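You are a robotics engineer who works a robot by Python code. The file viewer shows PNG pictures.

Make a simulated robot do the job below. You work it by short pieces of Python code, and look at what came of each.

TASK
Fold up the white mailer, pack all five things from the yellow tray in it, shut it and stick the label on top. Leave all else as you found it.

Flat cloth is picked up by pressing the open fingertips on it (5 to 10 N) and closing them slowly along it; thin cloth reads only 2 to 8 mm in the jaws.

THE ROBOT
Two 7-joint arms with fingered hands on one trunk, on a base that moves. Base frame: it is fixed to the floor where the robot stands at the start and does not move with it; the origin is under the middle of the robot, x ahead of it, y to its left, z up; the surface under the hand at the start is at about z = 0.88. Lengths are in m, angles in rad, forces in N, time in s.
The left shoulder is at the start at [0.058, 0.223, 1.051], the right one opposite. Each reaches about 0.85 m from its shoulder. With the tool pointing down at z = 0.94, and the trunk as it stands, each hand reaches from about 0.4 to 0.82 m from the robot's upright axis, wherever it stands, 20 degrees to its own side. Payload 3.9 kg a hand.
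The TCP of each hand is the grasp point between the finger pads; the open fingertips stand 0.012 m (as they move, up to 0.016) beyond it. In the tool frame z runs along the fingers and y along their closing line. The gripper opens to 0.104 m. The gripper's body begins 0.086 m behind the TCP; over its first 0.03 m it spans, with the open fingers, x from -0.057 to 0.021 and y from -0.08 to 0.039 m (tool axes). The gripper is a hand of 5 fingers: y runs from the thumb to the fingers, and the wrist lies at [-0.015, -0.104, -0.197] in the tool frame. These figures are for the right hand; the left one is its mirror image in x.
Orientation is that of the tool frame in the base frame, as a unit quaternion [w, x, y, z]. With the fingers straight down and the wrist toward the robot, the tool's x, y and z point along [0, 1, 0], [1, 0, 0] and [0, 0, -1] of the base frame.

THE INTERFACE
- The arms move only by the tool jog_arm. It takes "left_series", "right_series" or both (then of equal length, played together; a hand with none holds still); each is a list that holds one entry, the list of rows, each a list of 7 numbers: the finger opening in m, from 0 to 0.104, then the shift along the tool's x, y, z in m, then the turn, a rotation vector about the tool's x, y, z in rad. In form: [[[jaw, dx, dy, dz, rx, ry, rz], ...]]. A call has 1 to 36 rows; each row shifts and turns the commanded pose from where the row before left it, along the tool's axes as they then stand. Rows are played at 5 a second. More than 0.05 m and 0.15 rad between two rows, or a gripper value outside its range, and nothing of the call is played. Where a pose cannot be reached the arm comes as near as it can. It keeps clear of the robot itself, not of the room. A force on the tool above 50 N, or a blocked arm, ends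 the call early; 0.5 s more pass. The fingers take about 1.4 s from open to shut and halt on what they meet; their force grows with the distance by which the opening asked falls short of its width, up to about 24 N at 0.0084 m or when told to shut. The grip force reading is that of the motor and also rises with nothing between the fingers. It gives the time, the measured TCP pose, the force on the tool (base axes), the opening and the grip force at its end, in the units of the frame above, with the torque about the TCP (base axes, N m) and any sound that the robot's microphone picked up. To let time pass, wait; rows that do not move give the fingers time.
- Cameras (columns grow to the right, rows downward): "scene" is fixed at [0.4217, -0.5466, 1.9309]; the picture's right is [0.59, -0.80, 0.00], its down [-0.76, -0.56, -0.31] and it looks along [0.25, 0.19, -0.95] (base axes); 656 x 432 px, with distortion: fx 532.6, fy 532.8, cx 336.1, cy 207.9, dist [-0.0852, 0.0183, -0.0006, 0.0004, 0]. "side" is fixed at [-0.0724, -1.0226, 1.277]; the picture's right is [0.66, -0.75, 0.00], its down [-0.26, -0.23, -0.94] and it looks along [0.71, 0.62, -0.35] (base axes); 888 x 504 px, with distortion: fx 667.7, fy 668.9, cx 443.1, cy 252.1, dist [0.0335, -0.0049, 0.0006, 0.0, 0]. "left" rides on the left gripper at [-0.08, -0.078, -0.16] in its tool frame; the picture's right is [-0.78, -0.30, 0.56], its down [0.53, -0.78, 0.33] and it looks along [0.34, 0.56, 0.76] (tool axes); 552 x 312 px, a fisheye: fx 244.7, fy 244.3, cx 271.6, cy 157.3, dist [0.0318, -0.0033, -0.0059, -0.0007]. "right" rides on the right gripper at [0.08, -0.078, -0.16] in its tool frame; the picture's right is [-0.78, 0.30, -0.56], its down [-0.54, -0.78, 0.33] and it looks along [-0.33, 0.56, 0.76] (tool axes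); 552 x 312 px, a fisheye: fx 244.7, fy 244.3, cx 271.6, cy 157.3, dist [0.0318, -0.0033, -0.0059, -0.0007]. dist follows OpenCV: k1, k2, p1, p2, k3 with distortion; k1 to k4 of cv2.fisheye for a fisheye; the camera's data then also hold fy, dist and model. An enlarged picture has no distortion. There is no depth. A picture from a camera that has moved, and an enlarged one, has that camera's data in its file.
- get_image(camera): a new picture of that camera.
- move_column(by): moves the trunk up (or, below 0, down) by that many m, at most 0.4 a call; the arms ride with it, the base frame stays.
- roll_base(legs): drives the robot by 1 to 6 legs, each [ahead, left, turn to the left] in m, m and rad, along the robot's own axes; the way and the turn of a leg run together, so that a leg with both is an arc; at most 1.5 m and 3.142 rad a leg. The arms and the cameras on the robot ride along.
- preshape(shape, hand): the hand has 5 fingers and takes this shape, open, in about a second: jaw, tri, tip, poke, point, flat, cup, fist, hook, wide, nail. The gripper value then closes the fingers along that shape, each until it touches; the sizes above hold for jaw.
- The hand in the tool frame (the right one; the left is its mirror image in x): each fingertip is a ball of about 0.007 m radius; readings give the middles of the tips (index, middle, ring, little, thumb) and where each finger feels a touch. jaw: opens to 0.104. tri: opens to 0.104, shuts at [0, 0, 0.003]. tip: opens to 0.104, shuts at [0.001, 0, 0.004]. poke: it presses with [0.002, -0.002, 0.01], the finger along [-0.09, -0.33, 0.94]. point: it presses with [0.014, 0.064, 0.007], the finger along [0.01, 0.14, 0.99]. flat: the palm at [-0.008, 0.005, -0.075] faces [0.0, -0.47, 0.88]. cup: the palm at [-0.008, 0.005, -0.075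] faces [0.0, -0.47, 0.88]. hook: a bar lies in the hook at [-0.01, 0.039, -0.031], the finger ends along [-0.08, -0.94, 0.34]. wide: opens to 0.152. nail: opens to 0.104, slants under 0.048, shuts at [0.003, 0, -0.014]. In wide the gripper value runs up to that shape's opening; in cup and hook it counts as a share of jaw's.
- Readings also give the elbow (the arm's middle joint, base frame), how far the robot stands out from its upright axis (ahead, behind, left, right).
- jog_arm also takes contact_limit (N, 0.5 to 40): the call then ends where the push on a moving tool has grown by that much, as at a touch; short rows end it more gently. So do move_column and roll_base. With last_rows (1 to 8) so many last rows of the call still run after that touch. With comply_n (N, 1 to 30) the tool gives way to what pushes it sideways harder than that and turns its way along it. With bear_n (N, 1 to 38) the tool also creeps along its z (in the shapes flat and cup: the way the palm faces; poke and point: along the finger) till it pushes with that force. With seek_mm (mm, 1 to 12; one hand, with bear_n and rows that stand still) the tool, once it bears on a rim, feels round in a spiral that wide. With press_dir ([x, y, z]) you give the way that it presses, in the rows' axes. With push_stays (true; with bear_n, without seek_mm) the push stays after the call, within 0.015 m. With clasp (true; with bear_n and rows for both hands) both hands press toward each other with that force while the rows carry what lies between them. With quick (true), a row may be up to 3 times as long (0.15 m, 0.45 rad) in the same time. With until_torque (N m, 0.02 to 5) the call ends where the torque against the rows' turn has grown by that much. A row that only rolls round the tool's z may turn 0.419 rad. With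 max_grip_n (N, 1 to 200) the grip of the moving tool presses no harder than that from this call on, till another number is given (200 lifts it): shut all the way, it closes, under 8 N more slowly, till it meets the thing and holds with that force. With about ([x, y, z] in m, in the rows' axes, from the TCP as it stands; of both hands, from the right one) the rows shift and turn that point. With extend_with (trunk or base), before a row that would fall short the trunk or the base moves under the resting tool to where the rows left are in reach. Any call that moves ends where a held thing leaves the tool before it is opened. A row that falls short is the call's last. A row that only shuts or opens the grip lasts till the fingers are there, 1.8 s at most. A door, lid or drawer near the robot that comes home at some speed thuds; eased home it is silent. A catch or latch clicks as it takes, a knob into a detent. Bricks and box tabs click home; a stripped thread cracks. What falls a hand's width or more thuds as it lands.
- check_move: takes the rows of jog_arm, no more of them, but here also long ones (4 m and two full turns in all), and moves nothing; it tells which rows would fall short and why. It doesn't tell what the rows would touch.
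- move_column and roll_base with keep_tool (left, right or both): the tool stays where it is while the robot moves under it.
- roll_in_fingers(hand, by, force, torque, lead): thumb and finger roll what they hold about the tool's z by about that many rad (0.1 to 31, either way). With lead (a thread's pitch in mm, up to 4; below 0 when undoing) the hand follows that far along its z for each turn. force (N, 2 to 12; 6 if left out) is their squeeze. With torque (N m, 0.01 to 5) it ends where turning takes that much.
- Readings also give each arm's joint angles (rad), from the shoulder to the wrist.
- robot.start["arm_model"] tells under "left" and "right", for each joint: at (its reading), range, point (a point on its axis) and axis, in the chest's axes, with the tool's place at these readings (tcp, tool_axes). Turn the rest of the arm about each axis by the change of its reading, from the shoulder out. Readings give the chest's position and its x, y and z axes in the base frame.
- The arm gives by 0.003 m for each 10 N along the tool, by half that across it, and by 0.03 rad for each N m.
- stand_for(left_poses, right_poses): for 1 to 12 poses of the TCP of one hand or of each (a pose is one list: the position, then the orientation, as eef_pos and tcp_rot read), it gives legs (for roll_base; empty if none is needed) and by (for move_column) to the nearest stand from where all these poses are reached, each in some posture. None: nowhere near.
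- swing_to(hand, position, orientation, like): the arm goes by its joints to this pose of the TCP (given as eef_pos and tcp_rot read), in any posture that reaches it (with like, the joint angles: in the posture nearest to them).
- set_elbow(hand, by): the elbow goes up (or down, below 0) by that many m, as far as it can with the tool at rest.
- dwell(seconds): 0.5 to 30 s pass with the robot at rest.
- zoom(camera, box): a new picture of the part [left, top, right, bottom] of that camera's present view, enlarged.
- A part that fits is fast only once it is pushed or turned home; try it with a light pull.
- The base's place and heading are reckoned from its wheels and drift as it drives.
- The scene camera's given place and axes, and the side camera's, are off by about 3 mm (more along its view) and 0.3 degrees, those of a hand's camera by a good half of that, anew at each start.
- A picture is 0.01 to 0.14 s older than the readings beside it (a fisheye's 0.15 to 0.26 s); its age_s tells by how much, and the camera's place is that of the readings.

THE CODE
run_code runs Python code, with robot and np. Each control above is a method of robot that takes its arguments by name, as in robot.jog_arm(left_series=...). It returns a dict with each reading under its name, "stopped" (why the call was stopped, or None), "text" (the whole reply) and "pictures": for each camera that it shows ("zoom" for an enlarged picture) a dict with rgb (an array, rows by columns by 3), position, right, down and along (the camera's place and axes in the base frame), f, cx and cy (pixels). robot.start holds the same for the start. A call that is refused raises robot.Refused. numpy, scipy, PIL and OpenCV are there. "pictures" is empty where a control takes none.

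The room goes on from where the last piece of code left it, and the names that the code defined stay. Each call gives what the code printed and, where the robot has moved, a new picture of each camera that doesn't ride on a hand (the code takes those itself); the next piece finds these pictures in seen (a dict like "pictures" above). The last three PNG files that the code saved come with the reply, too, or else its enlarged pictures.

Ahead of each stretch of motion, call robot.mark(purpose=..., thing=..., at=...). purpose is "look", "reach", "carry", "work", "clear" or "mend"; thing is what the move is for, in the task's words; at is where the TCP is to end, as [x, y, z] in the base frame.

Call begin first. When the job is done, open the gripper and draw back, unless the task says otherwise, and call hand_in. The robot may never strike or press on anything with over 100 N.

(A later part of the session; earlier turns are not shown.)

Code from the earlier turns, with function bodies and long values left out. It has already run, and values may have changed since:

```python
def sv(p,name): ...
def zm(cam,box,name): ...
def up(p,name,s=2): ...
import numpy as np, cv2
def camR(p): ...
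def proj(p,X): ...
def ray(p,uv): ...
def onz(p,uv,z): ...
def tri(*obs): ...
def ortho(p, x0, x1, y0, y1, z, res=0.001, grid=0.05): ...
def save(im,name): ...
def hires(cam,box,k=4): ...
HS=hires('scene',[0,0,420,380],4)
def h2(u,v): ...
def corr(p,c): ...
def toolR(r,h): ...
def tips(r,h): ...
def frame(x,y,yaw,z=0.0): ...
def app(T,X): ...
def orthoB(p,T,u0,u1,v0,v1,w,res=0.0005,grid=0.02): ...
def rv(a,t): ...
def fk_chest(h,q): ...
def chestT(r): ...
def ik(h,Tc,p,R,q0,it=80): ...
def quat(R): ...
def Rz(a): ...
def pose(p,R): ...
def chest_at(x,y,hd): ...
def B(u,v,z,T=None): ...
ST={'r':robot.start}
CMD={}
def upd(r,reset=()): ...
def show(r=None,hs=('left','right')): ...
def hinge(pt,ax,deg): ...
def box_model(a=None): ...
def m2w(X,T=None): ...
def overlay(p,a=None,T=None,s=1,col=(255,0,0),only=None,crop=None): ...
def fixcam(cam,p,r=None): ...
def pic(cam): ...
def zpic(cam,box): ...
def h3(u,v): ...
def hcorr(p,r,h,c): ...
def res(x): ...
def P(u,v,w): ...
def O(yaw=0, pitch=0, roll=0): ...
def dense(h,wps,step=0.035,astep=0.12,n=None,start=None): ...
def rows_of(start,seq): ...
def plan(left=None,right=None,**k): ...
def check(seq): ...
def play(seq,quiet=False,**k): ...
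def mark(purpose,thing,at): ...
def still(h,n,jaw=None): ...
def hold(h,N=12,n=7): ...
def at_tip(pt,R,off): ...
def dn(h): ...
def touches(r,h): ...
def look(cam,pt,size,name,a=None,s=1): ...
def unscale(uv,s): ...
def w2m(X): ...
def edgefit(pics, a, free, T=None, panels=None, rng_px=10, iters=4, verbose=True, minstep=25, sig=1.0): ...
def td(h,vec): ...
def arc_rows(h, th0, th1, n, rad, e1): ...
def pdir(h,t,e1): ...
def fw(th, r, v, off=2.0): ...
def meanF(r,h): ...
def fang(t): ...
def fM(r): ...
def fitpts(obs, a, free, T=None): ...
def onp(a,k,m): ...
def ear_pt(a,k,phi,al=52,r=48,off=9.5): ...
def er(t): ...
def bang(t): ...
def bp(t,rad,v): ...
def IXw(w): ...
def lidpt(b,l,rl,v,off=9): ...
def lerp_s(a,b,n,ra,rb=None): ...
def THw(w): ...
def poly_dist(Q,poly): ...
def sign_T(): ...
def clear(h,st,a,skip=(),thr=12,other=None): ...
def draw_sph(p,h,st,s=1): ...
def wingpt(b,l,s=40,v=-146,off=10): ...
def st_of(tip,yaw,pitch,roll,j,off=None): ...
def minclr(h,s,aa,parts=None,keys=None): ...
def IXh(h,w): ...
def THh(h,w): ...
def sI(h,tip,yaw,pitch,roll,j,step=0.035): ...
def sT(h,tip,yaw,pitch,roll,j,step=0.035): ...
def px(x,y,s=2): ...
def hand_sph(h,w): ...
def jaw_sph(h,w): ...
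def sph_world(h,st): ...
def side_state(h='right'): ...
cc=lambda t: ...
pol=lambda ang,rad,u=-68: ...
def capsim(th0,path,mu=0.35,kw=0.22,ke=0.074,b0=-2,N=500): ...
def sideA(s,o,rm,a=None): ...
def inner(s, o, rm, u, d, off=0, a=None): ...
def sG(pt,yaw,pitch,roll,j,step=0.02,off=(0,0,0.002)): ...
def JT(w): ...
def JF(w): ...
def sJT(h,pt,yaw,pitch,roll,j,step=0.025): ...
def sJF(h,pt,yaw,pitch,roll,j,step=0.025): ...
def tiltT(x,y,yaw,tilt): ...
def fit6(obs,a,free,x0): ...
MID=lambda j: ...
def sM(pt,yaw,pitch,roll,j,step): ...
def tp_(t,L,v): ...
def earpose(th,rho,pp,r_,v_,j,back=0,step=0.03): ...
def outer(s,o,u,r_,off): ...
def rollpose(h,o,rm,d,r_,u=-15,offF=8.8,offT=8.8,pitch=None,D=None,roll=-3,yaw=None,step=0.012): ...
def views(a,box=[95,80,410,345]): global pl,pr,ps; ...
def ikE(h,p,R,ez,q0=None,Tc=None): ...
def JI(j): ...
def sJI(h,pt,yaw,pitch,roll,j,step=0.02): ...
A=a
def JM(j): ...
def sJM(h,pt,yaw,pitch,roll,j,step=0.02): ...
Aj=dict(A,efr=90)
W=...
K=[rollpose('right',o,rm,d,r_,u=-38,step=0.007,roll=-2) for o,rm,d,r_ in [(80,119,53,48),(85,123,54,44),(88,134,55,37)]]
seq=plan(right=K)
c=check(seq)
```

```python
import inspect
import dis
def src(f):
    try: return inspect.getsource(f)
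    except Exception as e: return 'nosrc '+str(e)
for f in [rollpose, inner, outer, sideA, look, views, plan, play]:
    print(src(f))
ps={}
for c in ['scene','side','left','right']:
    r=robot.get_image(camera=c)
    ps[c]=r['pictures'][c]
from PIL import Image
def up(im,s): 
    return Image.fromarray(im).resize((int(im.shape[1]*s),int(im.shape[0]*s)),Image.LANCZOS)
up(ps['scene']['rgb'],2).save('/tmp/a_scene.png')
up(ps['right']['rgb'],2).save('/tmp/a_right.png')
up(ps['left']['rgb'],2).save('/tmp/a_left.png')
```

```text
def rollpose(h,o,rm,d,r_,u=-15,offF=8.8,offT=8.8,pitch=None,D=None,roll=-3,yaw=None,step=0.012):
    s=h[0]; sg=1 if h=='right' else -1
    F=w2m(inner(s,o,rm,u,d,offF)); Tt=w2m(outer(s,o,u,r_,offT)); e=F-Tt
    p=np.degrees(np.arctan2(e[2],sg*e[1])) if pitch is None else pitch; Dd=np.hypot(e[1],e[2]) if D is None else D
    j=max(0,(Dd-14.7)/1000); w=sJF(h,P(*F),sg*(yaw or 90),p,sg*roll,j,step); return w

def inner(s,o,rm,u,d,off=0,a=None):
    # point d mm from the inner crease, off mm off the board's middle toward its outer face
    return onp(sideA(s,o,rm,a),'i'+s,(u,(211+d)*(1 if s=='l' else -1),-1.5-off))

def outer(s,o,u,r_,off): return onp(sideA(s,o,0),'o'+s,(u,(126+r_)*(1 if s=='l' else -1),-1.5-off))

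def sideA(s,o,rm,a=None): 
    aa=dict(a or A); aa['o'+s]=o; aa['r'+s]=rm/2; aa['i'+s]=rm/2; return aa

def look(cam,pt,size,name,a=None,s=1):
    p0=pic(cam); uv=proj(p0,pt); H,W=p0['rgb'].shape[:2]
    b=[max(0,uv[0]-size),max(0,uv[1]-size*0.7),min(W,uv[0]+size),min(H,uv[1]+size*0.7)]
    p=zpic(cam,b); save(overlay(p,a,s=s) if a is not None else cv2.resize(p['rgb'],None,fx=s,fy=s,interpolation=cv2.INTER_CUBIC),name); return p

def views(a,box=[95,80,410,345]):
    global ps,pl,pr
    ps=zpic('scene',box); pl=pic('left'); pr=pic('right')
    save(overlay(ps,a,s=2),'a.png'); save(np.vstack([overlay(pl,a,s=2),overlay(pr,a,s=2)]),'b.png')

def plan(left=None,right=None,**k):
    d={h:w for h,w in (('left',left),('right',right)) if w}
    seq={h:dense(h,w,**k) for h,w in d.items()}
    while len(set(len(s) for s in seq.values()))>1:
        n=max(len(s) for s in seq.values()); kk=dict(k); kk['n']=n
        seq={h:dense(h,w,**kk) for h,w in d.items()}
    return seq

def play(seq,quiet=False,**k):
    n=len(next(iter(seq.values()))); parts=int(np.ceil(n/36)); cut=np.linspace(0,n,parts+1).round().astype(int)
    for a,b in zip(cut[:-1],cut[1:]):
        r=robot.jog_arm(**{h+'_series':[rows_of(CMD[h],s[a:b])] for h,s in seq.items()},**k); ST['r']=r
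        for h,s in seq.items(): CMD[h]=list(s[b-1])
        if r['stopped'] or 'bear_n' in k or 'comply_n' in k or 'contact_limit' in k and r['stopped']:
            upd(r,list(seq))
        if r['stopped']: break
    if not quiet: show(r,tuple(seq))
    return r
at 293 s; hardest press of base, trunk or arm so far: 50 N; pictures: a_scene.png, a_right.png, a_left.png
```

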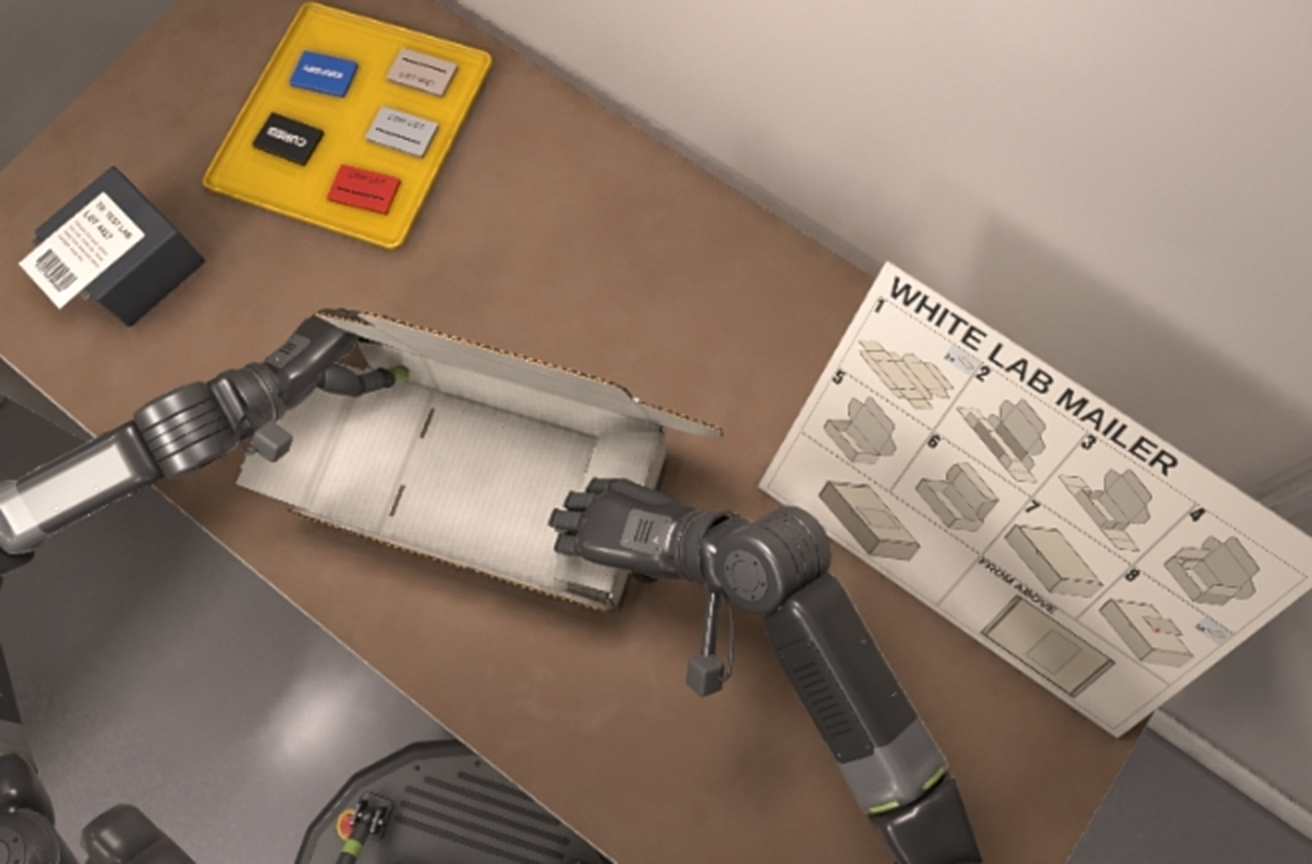

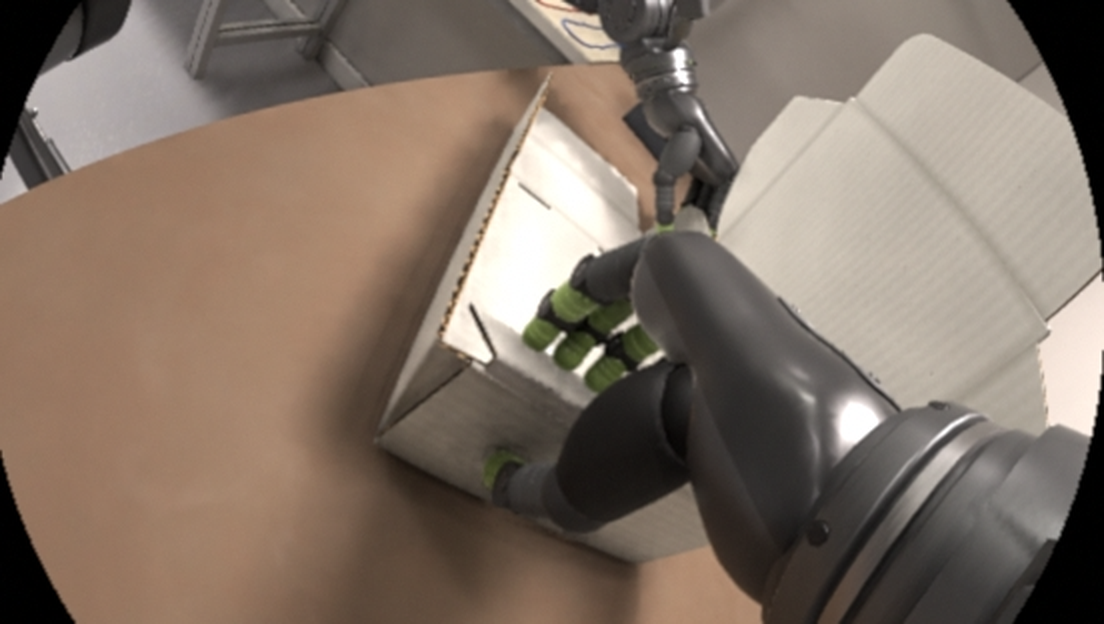

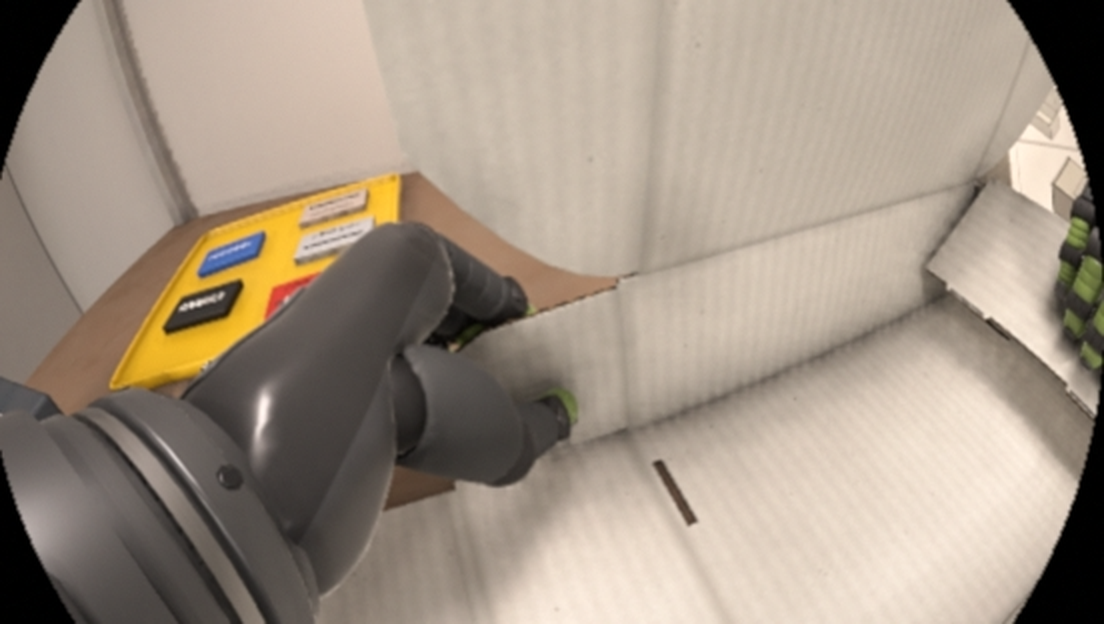

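```python
p1=zpic('right',[170,120,330,240]); save(p1['rgb'],'a.png')
p2=look('side',P(-40,-125,50),70,'b.png')
p3=look('scene',P(-50,-110,50),45,'c.png')
print(p1['rgb'].shape,p2['rgb'].shape,p3['rgb'].shape)
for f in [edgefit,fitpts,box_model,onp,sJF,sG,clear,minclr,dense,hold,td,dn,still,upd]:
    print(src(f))
```

```text
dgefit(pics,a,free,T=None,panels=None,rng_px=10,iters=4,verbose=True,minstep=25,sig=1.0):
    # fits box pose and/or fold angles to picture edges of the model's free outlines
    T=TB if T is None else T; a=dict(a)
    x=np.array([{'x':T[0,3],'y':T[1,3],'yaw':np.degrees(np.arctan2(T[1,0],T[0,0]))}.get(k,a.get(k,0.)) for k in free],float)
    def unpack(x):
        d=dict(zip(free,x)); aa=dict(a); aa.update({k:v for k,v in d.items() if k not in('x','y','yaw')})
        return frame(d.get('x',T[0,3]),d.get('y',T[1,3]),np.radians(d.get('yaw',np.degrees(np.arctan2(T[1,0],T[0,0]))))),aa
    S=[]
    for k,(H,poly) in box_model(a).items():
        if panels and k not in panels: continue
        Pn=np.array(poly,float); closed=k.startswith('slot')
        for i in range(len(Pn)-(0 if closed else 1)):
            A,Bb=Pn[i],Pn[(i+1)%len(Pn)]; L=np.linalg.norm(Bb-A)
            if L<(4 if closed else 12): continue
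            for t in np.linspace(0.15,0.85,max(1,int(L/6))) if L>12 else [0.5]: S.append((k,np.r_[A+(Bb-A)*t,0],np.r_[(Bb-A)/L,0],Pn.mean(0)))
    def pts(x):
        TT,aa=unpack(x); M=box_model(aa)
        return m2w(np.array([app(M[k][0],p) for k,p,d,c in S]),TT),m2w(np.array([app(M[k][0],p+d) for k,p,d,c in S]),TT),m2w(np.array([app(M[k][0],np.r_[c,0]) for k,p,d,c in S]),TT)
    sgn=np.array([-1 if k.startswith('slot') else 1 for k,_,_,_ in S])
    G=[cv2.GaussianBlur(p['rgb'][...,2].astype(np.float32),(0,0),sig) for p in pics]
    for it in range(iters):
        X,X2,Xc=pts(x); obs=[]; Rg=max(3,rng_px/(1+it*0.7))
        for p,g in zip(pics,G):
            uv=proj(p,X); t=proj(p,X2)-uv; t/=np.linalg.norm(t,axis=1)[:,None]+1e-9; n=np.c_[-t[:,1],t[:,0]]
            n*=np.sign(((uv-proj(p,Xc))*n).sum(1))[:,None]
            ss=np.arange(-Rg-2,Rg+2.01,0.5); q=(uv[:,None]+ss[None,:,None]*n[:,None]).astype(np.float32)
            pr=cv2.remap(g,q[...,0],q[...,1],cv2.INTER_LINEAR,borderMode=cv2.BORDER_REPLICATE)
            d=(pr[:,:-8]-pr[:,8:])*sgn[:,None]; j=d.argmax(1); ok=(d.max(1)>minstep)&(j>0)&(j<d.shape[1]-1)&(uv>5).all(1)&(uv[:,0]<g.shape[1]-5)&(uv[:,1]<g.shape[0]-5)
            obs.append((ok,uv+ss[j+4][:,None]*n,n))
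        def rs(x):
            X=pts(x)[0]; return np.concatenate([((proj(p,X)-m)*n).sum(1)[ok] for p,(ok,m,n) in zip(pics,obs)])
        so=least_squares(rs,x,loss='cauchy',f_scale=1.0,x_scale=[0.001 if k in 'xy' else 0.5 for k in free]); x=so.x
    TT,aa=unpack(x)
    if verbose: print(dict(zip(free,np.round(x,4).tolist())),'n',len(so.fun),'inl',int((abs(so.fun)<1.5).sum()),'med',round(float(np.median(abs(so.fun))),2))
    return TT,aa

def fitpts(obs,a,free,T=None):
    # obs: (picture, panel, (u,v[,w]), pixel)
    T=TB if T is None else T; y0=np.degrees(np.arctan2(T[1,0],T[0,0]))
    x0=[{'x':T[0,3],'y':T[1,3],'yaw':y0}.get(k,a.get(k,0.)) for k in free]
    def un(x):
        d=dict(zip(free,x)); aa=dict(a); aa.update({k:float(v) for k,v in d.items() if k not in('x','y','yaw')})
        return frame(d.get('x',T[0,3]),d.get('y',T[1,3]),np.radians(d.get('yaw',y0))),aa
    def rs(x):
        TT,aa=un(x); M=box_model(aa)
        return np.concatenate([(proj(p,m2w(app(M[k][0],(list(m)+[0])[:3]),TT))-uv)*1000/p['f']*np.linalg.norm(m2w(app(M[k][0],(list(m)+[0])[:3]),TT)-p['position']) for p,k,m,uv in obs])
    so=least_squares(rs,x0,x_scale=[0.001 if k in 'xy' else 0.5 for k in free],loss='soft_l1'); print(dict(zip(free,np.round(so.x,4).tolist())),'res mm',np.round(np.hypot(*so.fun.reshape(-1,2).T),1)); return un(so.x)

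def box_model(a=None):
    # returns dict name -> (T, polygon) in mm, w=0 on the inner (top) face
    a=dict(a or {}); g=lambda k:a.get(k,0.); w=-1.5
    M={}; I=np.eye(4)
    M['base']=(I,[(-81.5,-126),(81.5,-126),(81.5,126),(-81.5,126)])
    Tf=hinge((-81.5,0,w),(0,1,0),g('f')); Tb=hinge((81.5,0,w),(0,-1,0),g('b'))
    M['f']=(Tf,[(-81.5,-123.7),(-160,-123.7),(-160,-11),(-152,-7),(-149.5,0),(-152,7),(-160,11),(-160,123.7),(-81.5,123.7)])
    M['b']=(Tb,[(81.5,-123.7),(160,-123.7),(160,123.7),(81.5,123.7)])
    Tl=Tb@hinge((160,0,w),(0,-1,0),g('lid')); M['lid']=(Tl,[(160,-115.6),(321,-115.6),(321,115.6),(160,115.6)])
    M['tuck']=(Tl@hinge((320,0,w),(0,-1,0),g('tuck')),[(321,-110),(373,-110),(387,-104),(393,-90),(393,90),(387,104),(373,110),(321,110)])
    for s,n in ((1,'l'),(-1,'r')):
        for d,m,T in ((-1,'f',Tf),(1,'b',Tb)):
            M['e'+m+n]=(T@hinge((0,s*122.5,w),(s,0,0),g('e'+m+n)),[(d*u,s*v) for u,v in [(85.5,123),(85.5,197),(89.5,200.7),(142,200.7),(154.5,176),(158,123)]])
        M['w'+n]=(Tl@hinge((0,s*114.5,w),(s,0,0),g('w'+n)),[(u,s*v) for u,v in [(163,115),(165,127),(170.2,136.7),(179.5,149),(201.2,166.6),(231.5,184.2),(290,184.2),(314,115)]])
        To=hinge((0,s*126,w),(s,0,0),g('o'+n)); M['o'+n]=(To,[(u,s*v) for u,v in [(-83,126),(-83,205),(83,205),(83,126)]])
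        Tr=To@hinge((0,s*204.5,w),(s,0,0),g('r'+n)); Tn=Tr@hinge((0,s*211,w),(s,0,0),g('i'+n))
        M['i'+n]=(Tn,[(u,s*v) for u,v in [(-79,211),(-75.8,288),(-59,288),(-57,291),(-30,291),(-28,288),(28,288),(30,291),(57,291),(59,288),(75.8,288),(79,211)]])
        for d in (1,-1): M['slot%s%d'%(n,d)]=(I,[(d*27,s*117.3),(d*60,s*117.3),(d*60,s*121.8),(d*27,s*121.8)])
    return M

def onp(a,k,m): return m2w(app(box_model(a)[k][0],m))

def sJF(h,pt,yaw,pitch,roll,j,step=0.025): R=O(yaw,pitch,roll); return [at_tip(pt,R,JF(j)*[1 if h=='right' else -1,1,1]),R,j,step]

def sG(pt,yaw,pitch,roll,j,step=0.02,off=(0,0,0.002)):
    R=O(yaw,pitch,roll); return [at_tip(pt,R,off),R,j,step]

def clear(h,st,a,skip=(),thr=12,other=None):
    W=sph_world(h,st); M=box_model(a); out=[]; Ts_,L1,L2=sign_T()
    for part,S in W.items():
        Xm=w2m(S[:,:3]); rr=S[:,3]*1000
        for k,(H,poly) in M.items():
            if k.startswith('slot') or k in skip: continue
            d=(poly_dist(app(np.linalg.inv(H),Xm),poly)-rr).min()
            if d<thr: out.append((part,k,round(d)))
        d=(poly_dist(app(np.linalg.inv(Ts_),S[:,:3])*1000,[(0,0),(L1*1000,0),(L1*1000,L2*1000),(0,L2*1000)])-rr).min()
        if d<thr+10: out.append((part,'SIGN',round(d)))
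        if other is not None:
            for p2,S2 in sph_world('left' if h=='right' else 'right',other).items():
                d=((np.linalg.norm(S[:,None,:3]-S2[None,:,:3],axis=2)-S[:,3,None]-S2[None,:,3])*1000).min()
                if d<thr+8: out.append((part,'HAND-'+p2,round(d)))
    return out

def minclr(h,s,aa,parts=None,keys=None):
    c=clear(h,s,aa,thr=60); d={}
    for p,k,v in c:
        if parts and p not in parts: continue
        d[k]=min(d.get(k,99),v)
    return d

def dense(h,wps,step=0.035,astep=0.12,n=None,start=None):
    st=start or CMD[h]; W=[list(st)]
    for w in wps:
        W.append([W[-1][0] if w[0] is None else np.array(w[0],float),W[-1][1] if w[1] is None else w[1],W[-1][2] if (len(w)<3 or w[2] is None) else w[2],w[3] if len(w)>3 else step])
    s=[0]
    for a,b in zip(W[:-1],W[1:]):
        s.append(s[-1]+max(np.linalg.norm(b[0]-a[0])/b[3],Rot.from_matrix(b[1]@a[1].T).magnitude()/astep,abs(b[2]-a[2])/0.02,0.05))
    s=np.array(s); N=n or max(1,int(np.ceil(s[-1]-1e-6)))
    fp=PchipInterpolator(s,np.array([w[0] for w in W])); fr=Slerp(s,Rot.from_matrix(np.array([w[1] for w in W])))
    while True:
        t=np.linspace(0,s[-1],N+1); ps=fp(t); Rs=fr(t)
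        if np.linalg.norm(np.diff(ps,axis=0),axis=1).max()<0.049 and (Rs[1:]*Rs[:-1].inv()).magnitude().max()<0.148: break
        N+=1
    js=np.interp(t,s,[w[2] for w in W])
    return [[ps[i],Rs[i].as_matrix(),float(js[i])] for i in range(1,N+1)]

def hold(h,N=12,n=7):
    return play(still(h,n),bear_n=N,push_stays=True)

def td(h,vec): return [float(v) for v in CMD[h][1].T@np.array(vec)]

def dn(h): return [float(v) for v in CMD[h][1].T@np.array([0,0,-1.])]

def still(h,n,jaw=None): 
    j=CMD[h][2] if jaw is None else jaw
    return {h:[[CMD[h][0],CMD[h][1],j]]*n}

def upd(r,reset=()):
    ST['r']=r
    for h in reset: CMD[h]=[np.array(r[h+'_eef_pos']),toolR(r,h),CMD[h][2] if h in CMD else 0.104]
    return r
at 293 s; hardest press of base, trunk or arm so far: 50 N; pictures: a.png, b.png, c.png
```

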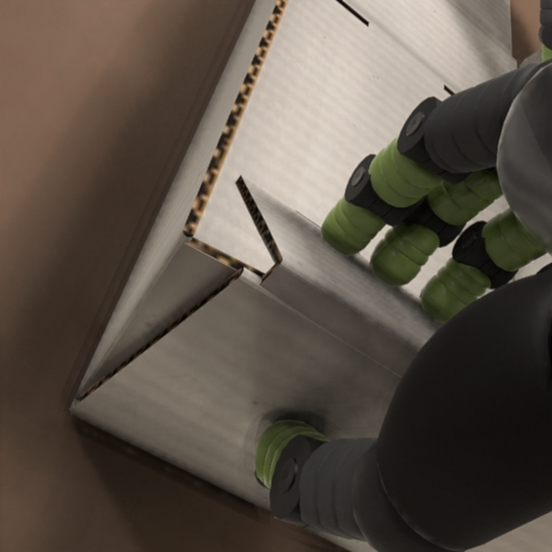

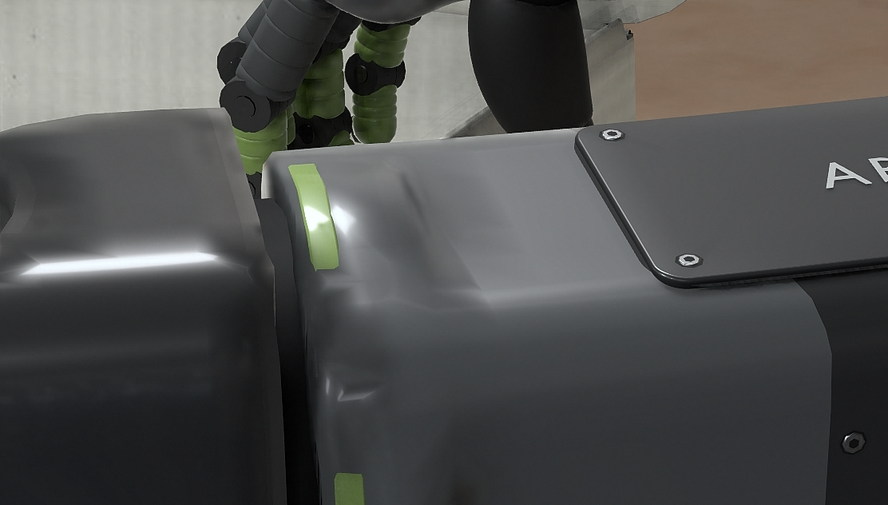

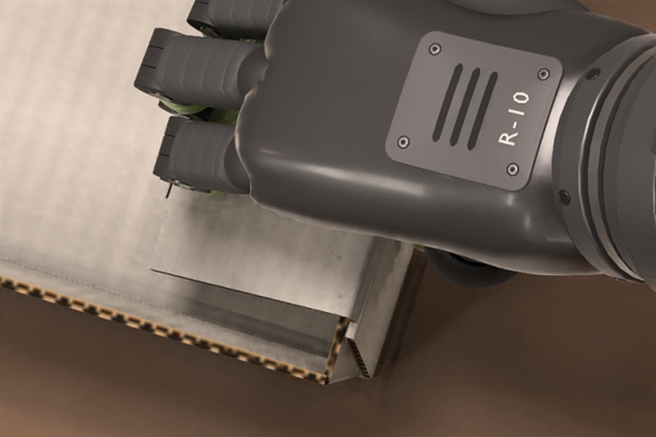

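```python
p1=zpic('left',[440,70,552,230]); save(cv2.resize(p1['rgb'],None,fx=1.6,fy=1.6,interpolation=cv2.INTER_CUBIC),'a.png')
p2=zpic('right',[210,145,270,195]); save(cv2.resize(p2['rgb'],None,fx=1.6,fy=1.6,interpolation=cv2.INTER_CUBIC),'b.png')
p3=look('scene',P(75,-115,70),30,'c.png',s=1.4)
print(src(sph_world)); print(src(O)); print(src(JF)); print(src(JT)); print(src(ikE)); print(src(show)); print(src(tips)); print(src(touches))
print({k:(v if not hasattr(v,'shape') else v.shape) for k,v in HS.items()} if isinstance(HS,dict) else type(HS))
```

```text
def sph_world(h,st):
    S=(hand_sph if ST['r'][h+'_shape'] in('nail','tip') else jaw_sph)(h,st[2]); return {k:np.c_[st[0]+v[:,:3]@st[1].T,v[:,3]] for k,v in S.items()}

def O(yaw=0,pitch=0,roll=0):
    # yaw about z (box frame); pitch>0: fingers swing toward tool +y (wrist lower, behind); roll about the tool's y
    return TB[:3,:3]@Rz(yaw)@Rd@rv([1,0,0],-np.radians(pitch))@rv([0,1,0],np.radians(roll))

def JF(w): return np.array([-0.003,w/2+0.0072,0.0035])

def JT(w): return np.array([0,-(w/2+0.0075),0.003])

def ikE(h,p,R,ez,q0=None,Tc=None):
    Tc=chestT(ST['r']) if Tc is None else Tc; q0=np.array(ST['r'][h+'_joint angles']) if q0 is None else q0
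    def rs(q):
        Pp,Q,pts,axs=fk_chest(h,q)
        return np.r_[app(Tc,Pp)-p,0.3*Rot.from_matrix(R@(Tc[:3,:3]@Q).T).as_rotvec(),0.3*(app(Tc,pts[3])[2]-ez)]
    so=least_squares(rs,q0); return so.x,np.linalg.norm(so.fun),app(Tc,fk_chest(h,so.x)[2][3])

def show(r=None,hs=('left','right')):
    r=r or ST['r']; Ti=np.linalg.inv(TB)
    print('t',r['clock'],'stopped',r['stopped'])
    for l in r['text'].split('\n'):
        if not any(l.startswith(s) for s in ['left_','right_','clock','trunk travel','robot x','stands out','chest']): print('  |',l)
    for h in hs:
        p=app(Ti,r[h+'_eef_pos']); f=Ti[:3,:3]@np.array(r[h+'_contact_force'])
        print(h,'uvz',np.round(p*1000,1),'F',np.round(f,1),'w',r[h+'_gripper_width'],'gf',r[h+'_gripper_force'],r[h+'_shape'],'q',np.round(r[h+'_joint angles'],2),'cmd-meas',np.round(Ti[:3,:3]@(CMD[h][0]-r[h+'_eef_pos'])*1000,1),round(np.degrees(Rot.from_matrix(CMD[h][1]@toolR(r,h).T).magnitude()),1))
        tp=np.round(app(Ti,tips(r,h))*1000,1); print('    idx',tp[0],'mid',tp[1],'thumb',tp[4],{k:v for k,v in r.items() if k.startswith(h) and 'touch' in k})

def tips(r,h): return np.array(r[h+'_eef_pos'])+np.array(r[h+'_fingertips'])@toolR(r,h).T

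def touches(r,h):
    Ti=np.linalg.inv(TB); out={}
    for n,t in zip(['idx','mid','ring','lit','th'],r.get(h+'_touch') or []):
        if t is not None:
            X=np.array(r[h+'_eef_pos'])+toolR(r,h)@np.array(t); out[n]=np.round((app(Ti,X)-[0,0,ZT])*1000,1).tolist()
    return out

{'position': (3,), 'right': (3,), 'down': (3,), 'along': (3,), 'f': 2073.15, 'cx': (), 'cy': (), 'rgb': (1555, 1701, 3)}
at 293 s; hardest press of base, trunk or arm so far: 50 N; pictures: a.png, b.png, c.png
```

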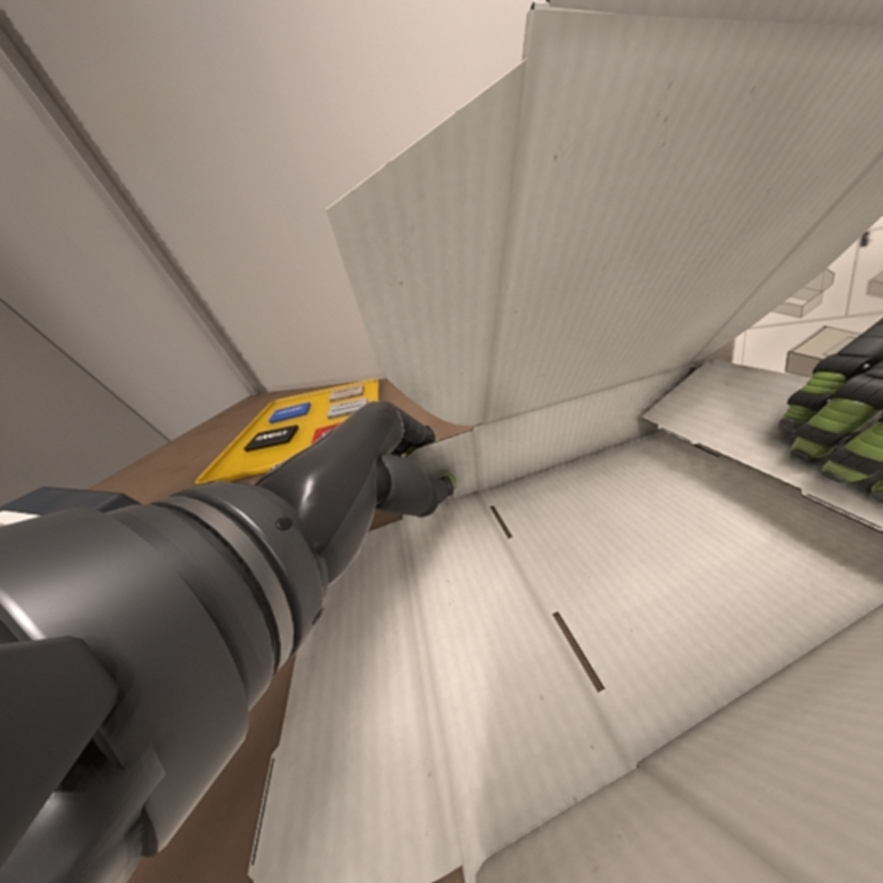

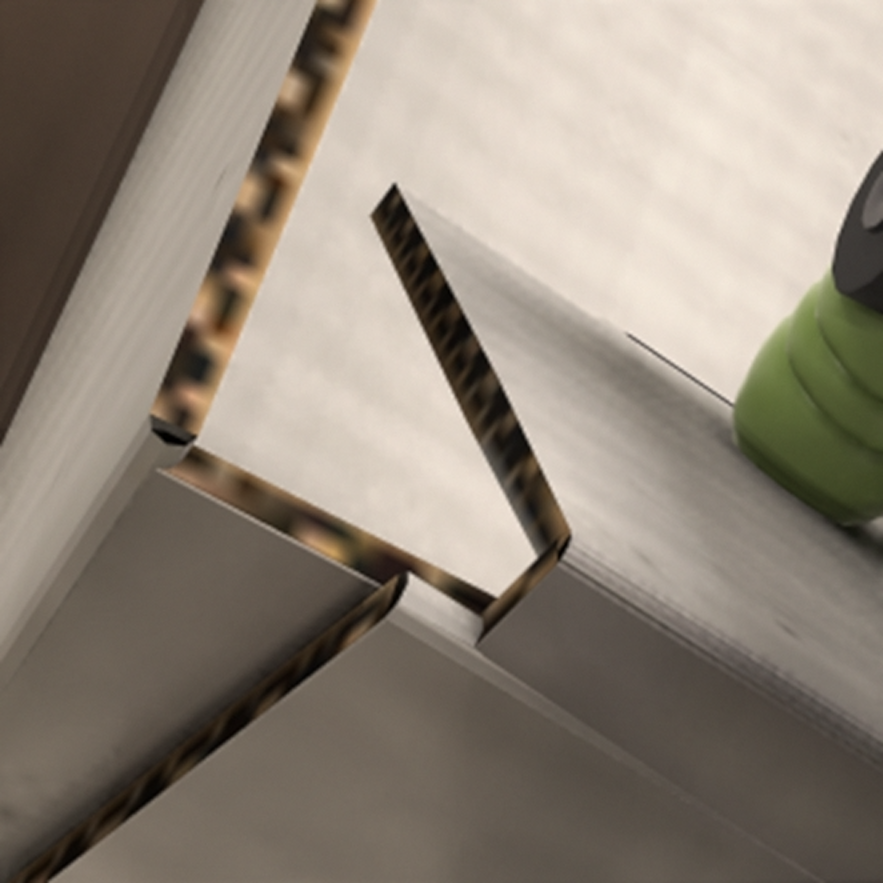

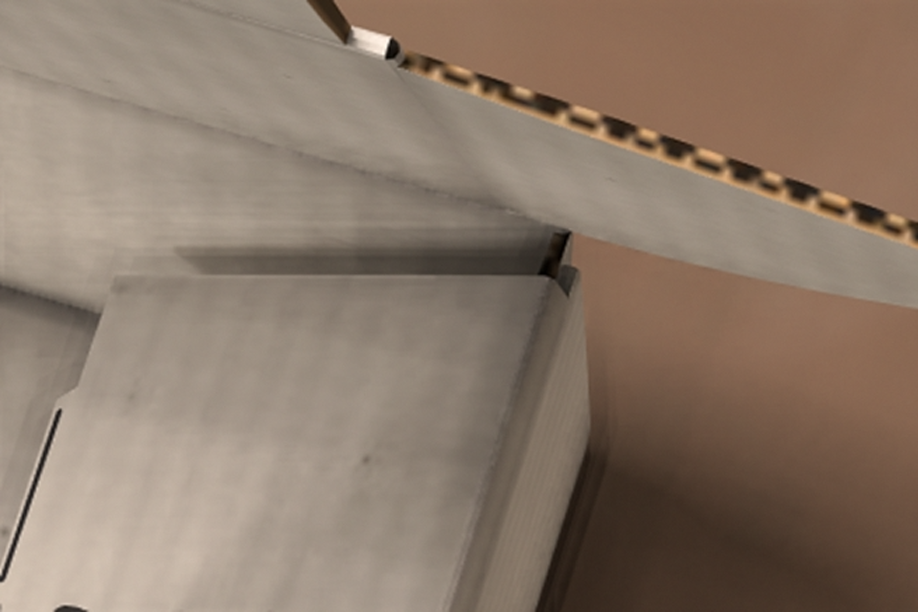

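```python
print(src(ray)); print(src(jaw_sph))
def onu(p,uv,u,s=1.0):
    d=ray(p,np.array(uv,float)/s); d=np.array(d).reshape(-1)[-3:]
    o=w2m(p['position']); e=w2m(np.array(p['position'])+d)-o
    return o+e*(u-o[0])/e[0]
for n,uv,u in [('outer top out',(400,600),-83),('outer top in',(395,578),-83),('strip low out',(482,645),-79),('strip low in',(483,620),-79),('strip hi out',(560,563),-79),('inner top out',(570,538),-79),('inner top in',(540,553),-79),('inner end out',(395,184),-75.8),('inner end in',(372,216),-75.8)]:
    print(n,np.round(onu(p2,uv,u,1.6),1))
def onv(p,uv,v,s=1.0):
    d=ray(p,np.array(uv,float)/s); d=np.array(d).reshape(-1)[-3:]
    o=w2m(p['position']); e=w2m(np.array(p['position'])+d)-o
    return o+e*(v-o[1])/e[1]
for n,uv,v in [('front top out',(152,417),-121.5),('front top in',(197,438),-121.5),('ear top out0',(163,470),-124),('ear top out1',(378,585),-124),('ear top in0',(190,447),-121.5),('ear top in1',(497,598),-121.5)]:
    print(n,np.round(onv(p2,uv,v,1.6),1))
p4=zpic('right',[170,120,330,240])
print('base corner',np.round(onu(p4,(76,403),-83),1))
print(touches(ST['r'],'right'))
S=sph_world('right',CMD['right'])
for k,v in S.items(): print(k,np.round(np.c_[w2m(v[:,:3]),v[:,3]*1000],0).tolist())
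```

```text
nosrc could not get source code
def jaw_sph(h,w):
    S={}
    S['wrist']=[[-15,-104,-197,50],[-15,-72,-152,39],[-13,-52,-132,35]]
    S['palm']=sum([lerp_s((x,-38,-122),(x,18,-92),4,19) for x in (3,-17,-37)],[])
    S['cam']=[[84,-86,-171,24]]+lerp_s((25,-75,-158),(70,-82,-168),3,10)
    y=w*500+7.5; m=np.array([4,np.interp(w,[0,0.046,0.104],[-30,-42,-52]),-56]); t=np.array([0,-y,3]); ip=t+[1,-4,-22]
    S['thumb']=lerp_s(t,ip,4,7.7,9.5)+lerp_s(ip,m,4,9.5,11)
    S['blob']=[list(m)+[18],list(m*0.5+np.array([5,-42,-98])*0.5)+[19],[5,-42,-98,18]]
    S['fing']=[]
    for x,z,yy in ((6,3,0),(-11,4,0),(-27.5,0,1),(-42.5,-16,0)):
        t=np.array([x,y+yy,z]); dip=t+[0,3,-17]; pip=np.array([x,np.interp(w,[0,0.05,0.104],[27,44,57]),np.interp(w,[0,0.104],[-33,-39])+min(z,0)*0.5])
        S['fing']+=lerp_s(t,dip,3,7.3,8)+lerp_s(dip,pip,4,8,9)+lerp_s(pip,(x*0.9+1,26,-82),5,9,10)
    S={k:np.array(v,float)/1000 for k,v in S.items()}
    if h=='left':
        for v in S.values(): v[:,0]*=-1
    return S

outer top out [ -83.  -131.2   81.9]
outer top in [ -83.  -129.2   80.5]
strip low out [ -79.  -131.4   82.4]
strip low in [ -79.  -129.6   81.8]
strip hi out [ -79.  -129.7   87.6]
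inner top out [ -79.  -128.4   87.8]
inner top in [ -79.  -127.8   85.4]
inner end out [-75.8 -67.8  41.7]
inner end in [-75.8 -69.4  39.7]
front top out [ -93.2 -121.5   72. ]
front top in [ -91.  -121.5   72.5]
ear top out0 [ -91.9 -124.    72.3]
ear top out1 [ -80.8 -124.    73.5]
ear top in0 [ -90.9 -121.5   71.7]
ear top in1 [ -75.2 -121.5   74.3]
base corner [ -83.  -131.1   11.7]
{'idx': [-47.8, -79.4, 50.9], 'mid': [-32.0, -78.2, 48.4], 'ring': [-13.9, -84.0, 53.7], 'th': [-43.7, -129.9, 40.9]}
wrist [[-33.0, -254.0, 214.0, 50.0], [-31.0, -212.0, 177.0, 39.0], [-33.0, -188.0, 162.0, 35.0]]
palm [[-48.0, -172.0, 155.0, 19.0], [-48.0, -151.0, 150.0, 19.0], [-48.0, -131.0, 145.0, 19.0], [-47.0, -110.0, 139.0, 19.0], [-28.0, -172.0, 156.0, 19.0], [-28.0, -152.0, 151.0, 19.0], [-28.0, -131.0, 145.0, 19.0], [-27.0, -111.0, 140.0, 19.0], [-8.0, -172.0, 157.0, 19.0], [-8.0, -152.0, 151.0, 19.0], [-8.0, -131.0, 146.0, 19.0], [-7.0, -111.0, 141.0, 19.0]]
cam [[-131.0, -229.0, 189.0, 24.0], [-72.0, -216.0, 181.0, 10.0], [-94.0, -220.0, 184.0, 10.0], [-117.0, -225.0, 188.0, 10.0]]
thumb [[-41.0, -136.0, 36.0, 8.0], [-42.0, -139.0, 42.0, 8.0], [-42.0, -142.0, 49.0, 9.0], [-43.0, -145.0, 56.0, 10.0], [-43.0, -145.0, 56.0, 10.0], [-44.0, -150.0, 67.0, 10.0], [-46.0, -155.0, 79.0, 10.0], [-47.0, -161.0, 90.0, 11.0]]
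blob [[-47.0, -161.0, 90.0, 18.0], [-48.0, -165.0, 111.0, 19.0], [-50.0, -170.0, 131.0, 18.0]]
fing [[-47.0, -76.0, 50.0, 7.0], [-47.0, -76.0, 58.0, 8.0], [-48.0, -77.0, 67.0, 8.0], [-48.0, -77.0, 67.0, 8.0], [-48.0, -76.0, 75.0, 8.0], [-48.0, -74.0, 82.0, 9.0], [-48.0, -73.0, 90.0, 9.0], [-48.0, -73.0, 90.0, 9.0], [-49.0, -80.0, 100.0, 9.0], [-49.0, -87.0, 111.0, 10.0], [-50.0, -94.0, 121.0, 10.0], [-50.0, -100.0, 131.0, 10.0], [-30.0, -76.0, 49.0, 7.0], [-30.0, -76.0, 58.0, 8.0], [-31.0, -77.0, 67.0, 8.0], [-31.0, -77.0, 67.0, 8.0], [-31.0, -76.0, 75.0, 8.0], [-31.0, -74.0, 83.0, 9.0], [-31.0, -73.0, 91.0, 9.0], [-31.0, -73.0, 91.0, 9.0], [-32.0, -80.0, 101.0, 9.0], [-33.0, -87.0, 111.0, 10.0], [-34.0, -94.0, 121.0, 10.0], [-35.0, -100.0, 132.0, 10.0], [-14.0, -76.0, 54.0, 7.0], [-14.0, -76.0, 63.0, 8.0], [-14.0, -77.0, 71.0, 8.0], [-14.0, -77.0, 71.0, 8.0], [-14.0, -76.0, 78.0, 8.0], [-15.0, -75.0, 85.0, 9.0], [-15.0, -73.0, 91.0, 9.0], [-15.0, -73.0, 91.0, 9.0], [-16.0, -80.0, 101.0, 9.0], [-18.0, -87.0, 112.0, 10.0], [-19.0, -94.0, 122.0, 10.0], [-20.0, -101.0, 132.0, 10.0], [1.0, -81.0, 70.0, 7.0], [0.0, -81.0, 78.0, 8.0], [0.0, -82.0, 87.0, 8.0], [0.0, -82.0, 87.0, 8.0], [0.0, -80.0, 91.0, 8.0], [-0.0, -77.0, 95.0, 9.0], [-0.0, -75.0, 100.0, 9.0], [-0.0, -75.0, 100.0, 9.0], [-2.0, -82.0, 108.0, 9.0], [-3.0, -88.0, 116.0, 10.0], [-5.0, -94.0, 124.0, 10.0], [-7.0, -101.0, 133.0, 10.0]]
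at 293 s; hardest press of base, trunk or arm so far: 50 N; pictures: 578_zoom.png
```

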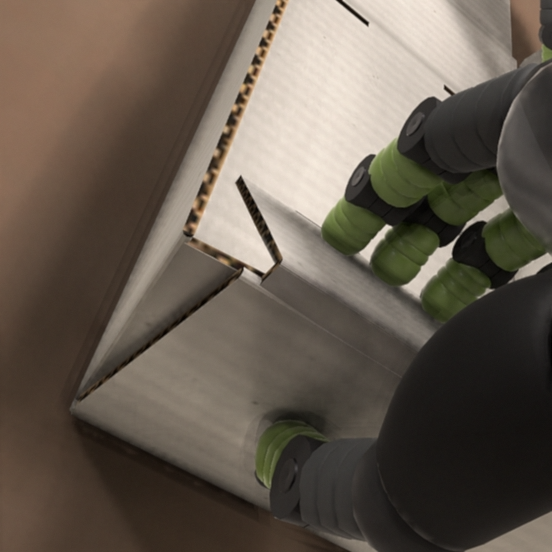

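```python
def ft(h,F,T,u=-38,roll=-3,step=0.012,yaw=90):
    # finger-ball centre F and thumb-ball centre T given as (v,w) in mm, box frame
    sg=1 if h=='right' else -1
    e=np.array(F,float)-np.array(T,float); p=np.degrees(np.arctan2(e[1],sg*e[0])); j=max(0,(np.hypot(*e)-14.7)/1000)
    return sJF(h,P(u,F[0],F[1]),sg*yaw,p,sg*roll,j,step)
def fin(Ap,d,s,sg=1):
    s=np.radians(s); return (Ap[0]+sg*(d*np.cos(s)+8.4*np.sin(s)),Ap[1]-d*np.sin(s)+8.4*np.cos(s))
Ap=(-126.5,82.7)
print('now',np.round(w2m(tips(ST['r'],'right')),1).tolist())
W=[ft('right',fin(Ap,55,25),(-137,55),step=0.009),ft('right',fin(Ap,50,14),(-137,72),step=0.009),ft('right',fin(Ap,47,12),(-135.5,82.5),step=0.006),ft('right',fin(Ap,46,12),(-132,88.8),step=0.004)]
W2=[ft('right',fin((-123,79),46,12),(-128,84.5)),ft('right',fin((-123,78),40,30),(-126.5,85)),ft('right',fin((-123,78),32,45),(-125,85))]
seq=plan(right=W+W2); c=check(seq); print(c['text'])
aa=sideA('r',90,110,A); aa['f']=82
for w in W+W2:
    print(np.round(w2m(w[0]),1),round(w[2],4),minclr('right',w,aa))
```

```text
now [[-47.5, -76.1, 54.6], [-31.4, -76.8, 54.8], [-13.6, -81.3, 58.5], [-1.0, -83.5, 71.0], [-42.1, -136.6, 41.0]]
11 rows; every row is in reach
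right fingertips at the last pose, as now bent (base frame): [[0.524, -0.368, 0.934], [0.54, -0.362, 0.935], [0.556, -0.357, 0.941], [0.566, -0.345, 0.95], [0.545, -0.412, 0.973]]
every row is in reach
right fingertips at the last pose, as now bent (base frame): [[0.524, -0.368, 0.934], [0.54, -0.362, 0.935], [0.556, -0.357, 0.941], [0.566, -0.345, 0.95], [0.545, -0.412, 0.973]]
[ -41.2 -105.5   64.3] 0.0503 {'wr': 53, 'lid': 55, 'ir': -5, 'base': 49, 'f': 35, 'efr': 0, 'ebr': 39, 'or': 2}
[ -41.2 -106.7   78.7] 0.0467 {'wr': 49, 'lid': 52, 'f': 37, 'efr': 0, 'ebr': 41, 'or': 2, 'ir': 5}
[ -41.2 -106.9   85.2] 0.042 {'wr': 47, 'lid': 49, 'tuck': 53, 'f': 37, 'efr': 0, 'ebr': 43, 'or': 2, 'ir': 6}
[ -41.2 -105.3   88.4] 0.0381 {'lid': 46, 'tuck': 47, 'wr': 46, 'f': 37, 'efr': 3, 'ebr': 46, 'or': 4, 'ir': 5}
[ -41.2 -101.5   84.4] 0.0375 {'lid': 47, 'tuck': 48, 'wr': 46, 'f': 36, 'efr': -2, 'ebr': 43, 'or': -2, 'ir': -1}
[ -41.2 -103.8   78.1] 0.032 {'lid': 47, 'tuck': 25, 'wr': 51, 'f': 35, 'efr': -2, 'ebr': 40, 'or': -1, 'ir': -7, 'base': 58}
[ -41.2 -107.6   75.7] 0.024 {'lid': 47, 'tuck': 24, 'wr': 59, 'f': 33, 'efr': -1, 'ebr': 31, 'or': -1, 'ir': -7, 'base': 54}
at 293 s; hardest press of base, trunk or arm so far: 50 N; pictures: scene, side
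```

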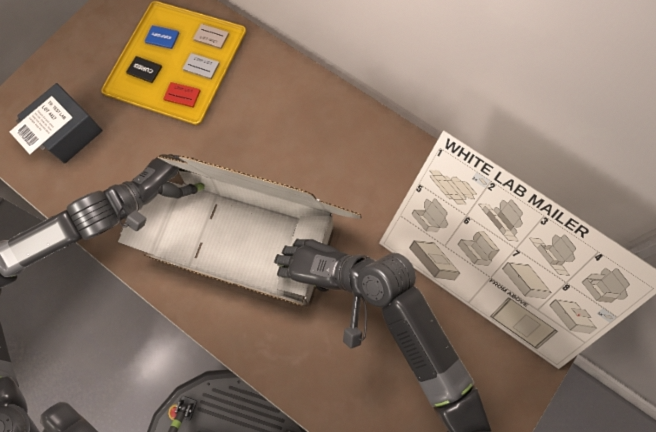

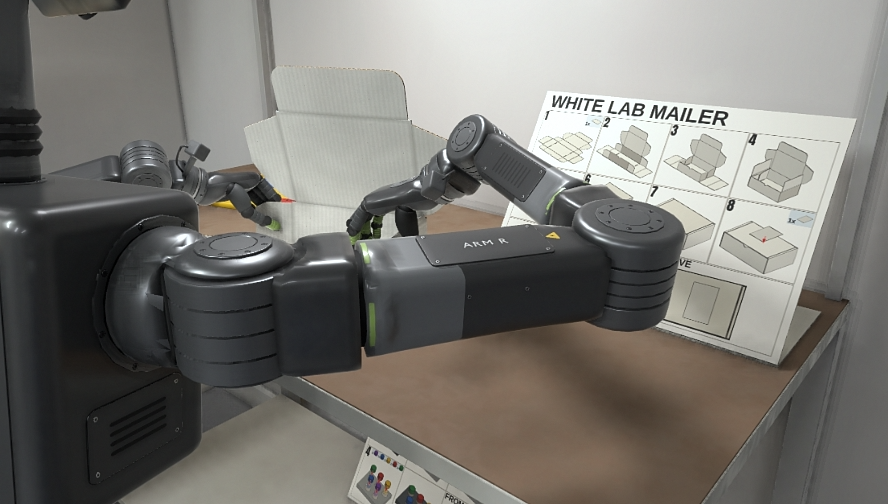

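```python
from scipy.optimize import brentq
def tpose(h,T,Ap,s,j,u=-41.2,roll=-3,step=0.008,yaw=90):
    # thumb ball at T, finger balls on an inner wall of slope s, opening j
    sg=1 if h=='right' else -1; D=j*1000+14.7
    d=brentq(lambda d:np.hypot(*(np.array(fin(Ap,d,s,sg))-T))-D,0,120); F=fin(Ap,d,s,sg)
    e=np.array(F)-T; p=np.degrees(np.arctan2(e[1],sg*e[0]))
    return sJT(h,P(u,T[0],T[1]),sg*yaw,p,sg*roll,j,step),round(d,1),round(p,1)
j=CMD['right'][2]; print(j)
Ws=[tpose('right',(-137,55),Ap,26,j,step=0.009),tpose('right',(-137,72),Ap,15,j,step=0.009),tpose('right',(-135.5,82.5),Ap,13,j,step=0.006),tpose('right',(-132.2,88.6),Ap,12,j,step=0.004)]
print([w[1:] for w in Ws])
seq=plan(right=[w[0] for w in Ws]); print(len(seq['right']),check(seq)['text'][:40])
mark('mend','right side wall of the mailer',seq['right'][-1][0])
seq['right']+= [seq['right'][-1]]*2
r=play(seq); print(touches(r,'right'),r['right_mean force'])
p1=zpic('right',[170,90,350,240]); save(cv2.resize(p1['rgb'],None,fx=1.6,fy=1.6,interpolation=cv2.INTER_CUBIC),'a.png')
p3=look('scene',P(0,-110,50),70,'c.png',s=1.4)
```

```text
0.046971416842214994
[(51.4, np.float64(11.9)), (50.4, np.float64(5.4)), (52.0, np.float64(-3.1)), (54.8, np.float64(-8.5))]
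6 rows; every row is in reach
right fingertips at the last pose, as now bent (base frame): [[0.519, -0.354, 0.959], [0.535, -0.349, 0.96], [0.552, -0.346, 0.966], [0.564, -0.339, 0.978], [0.544, -0.41, 0.97]]
6 every row is in reach
right fingertips a
t 295.3 stopped None
  | right joints allow a turn about the tool's z of: [3.665, -2.443]
  | hardest press of base, trunk or arm so far: 50 N
  | stops so far: 1
right uvz [ -42.6 -102.3  968.8] F [-1.2 -1.3  0. ] w 0.0455 gf 0.3 jaw q [ 2.    0.78 -1.53  1.75  2.03 -1.32 -0.58] cmd-meas [1.3 1.2 0.2] 0.5
    idx [-48.  -71.2 959.9] mid [-31.6 -73.3 961. ] thumb [ -43.1 -133.4  970.8] {'right_touch': [[0.0086, 0.0344, 0.012], None, None, None, [-0.0005, -0.0237, 0.0057]]}
{'idx': [-50.6, -70.1, 69.4], 'th': [-41.9, -126.6, 84.7]} [0.3, -1.0, 0.96]
at 295 s; hardest press of base, trunk or arm so far: 50 N; pictures: scene, side, a.png, c.png
```

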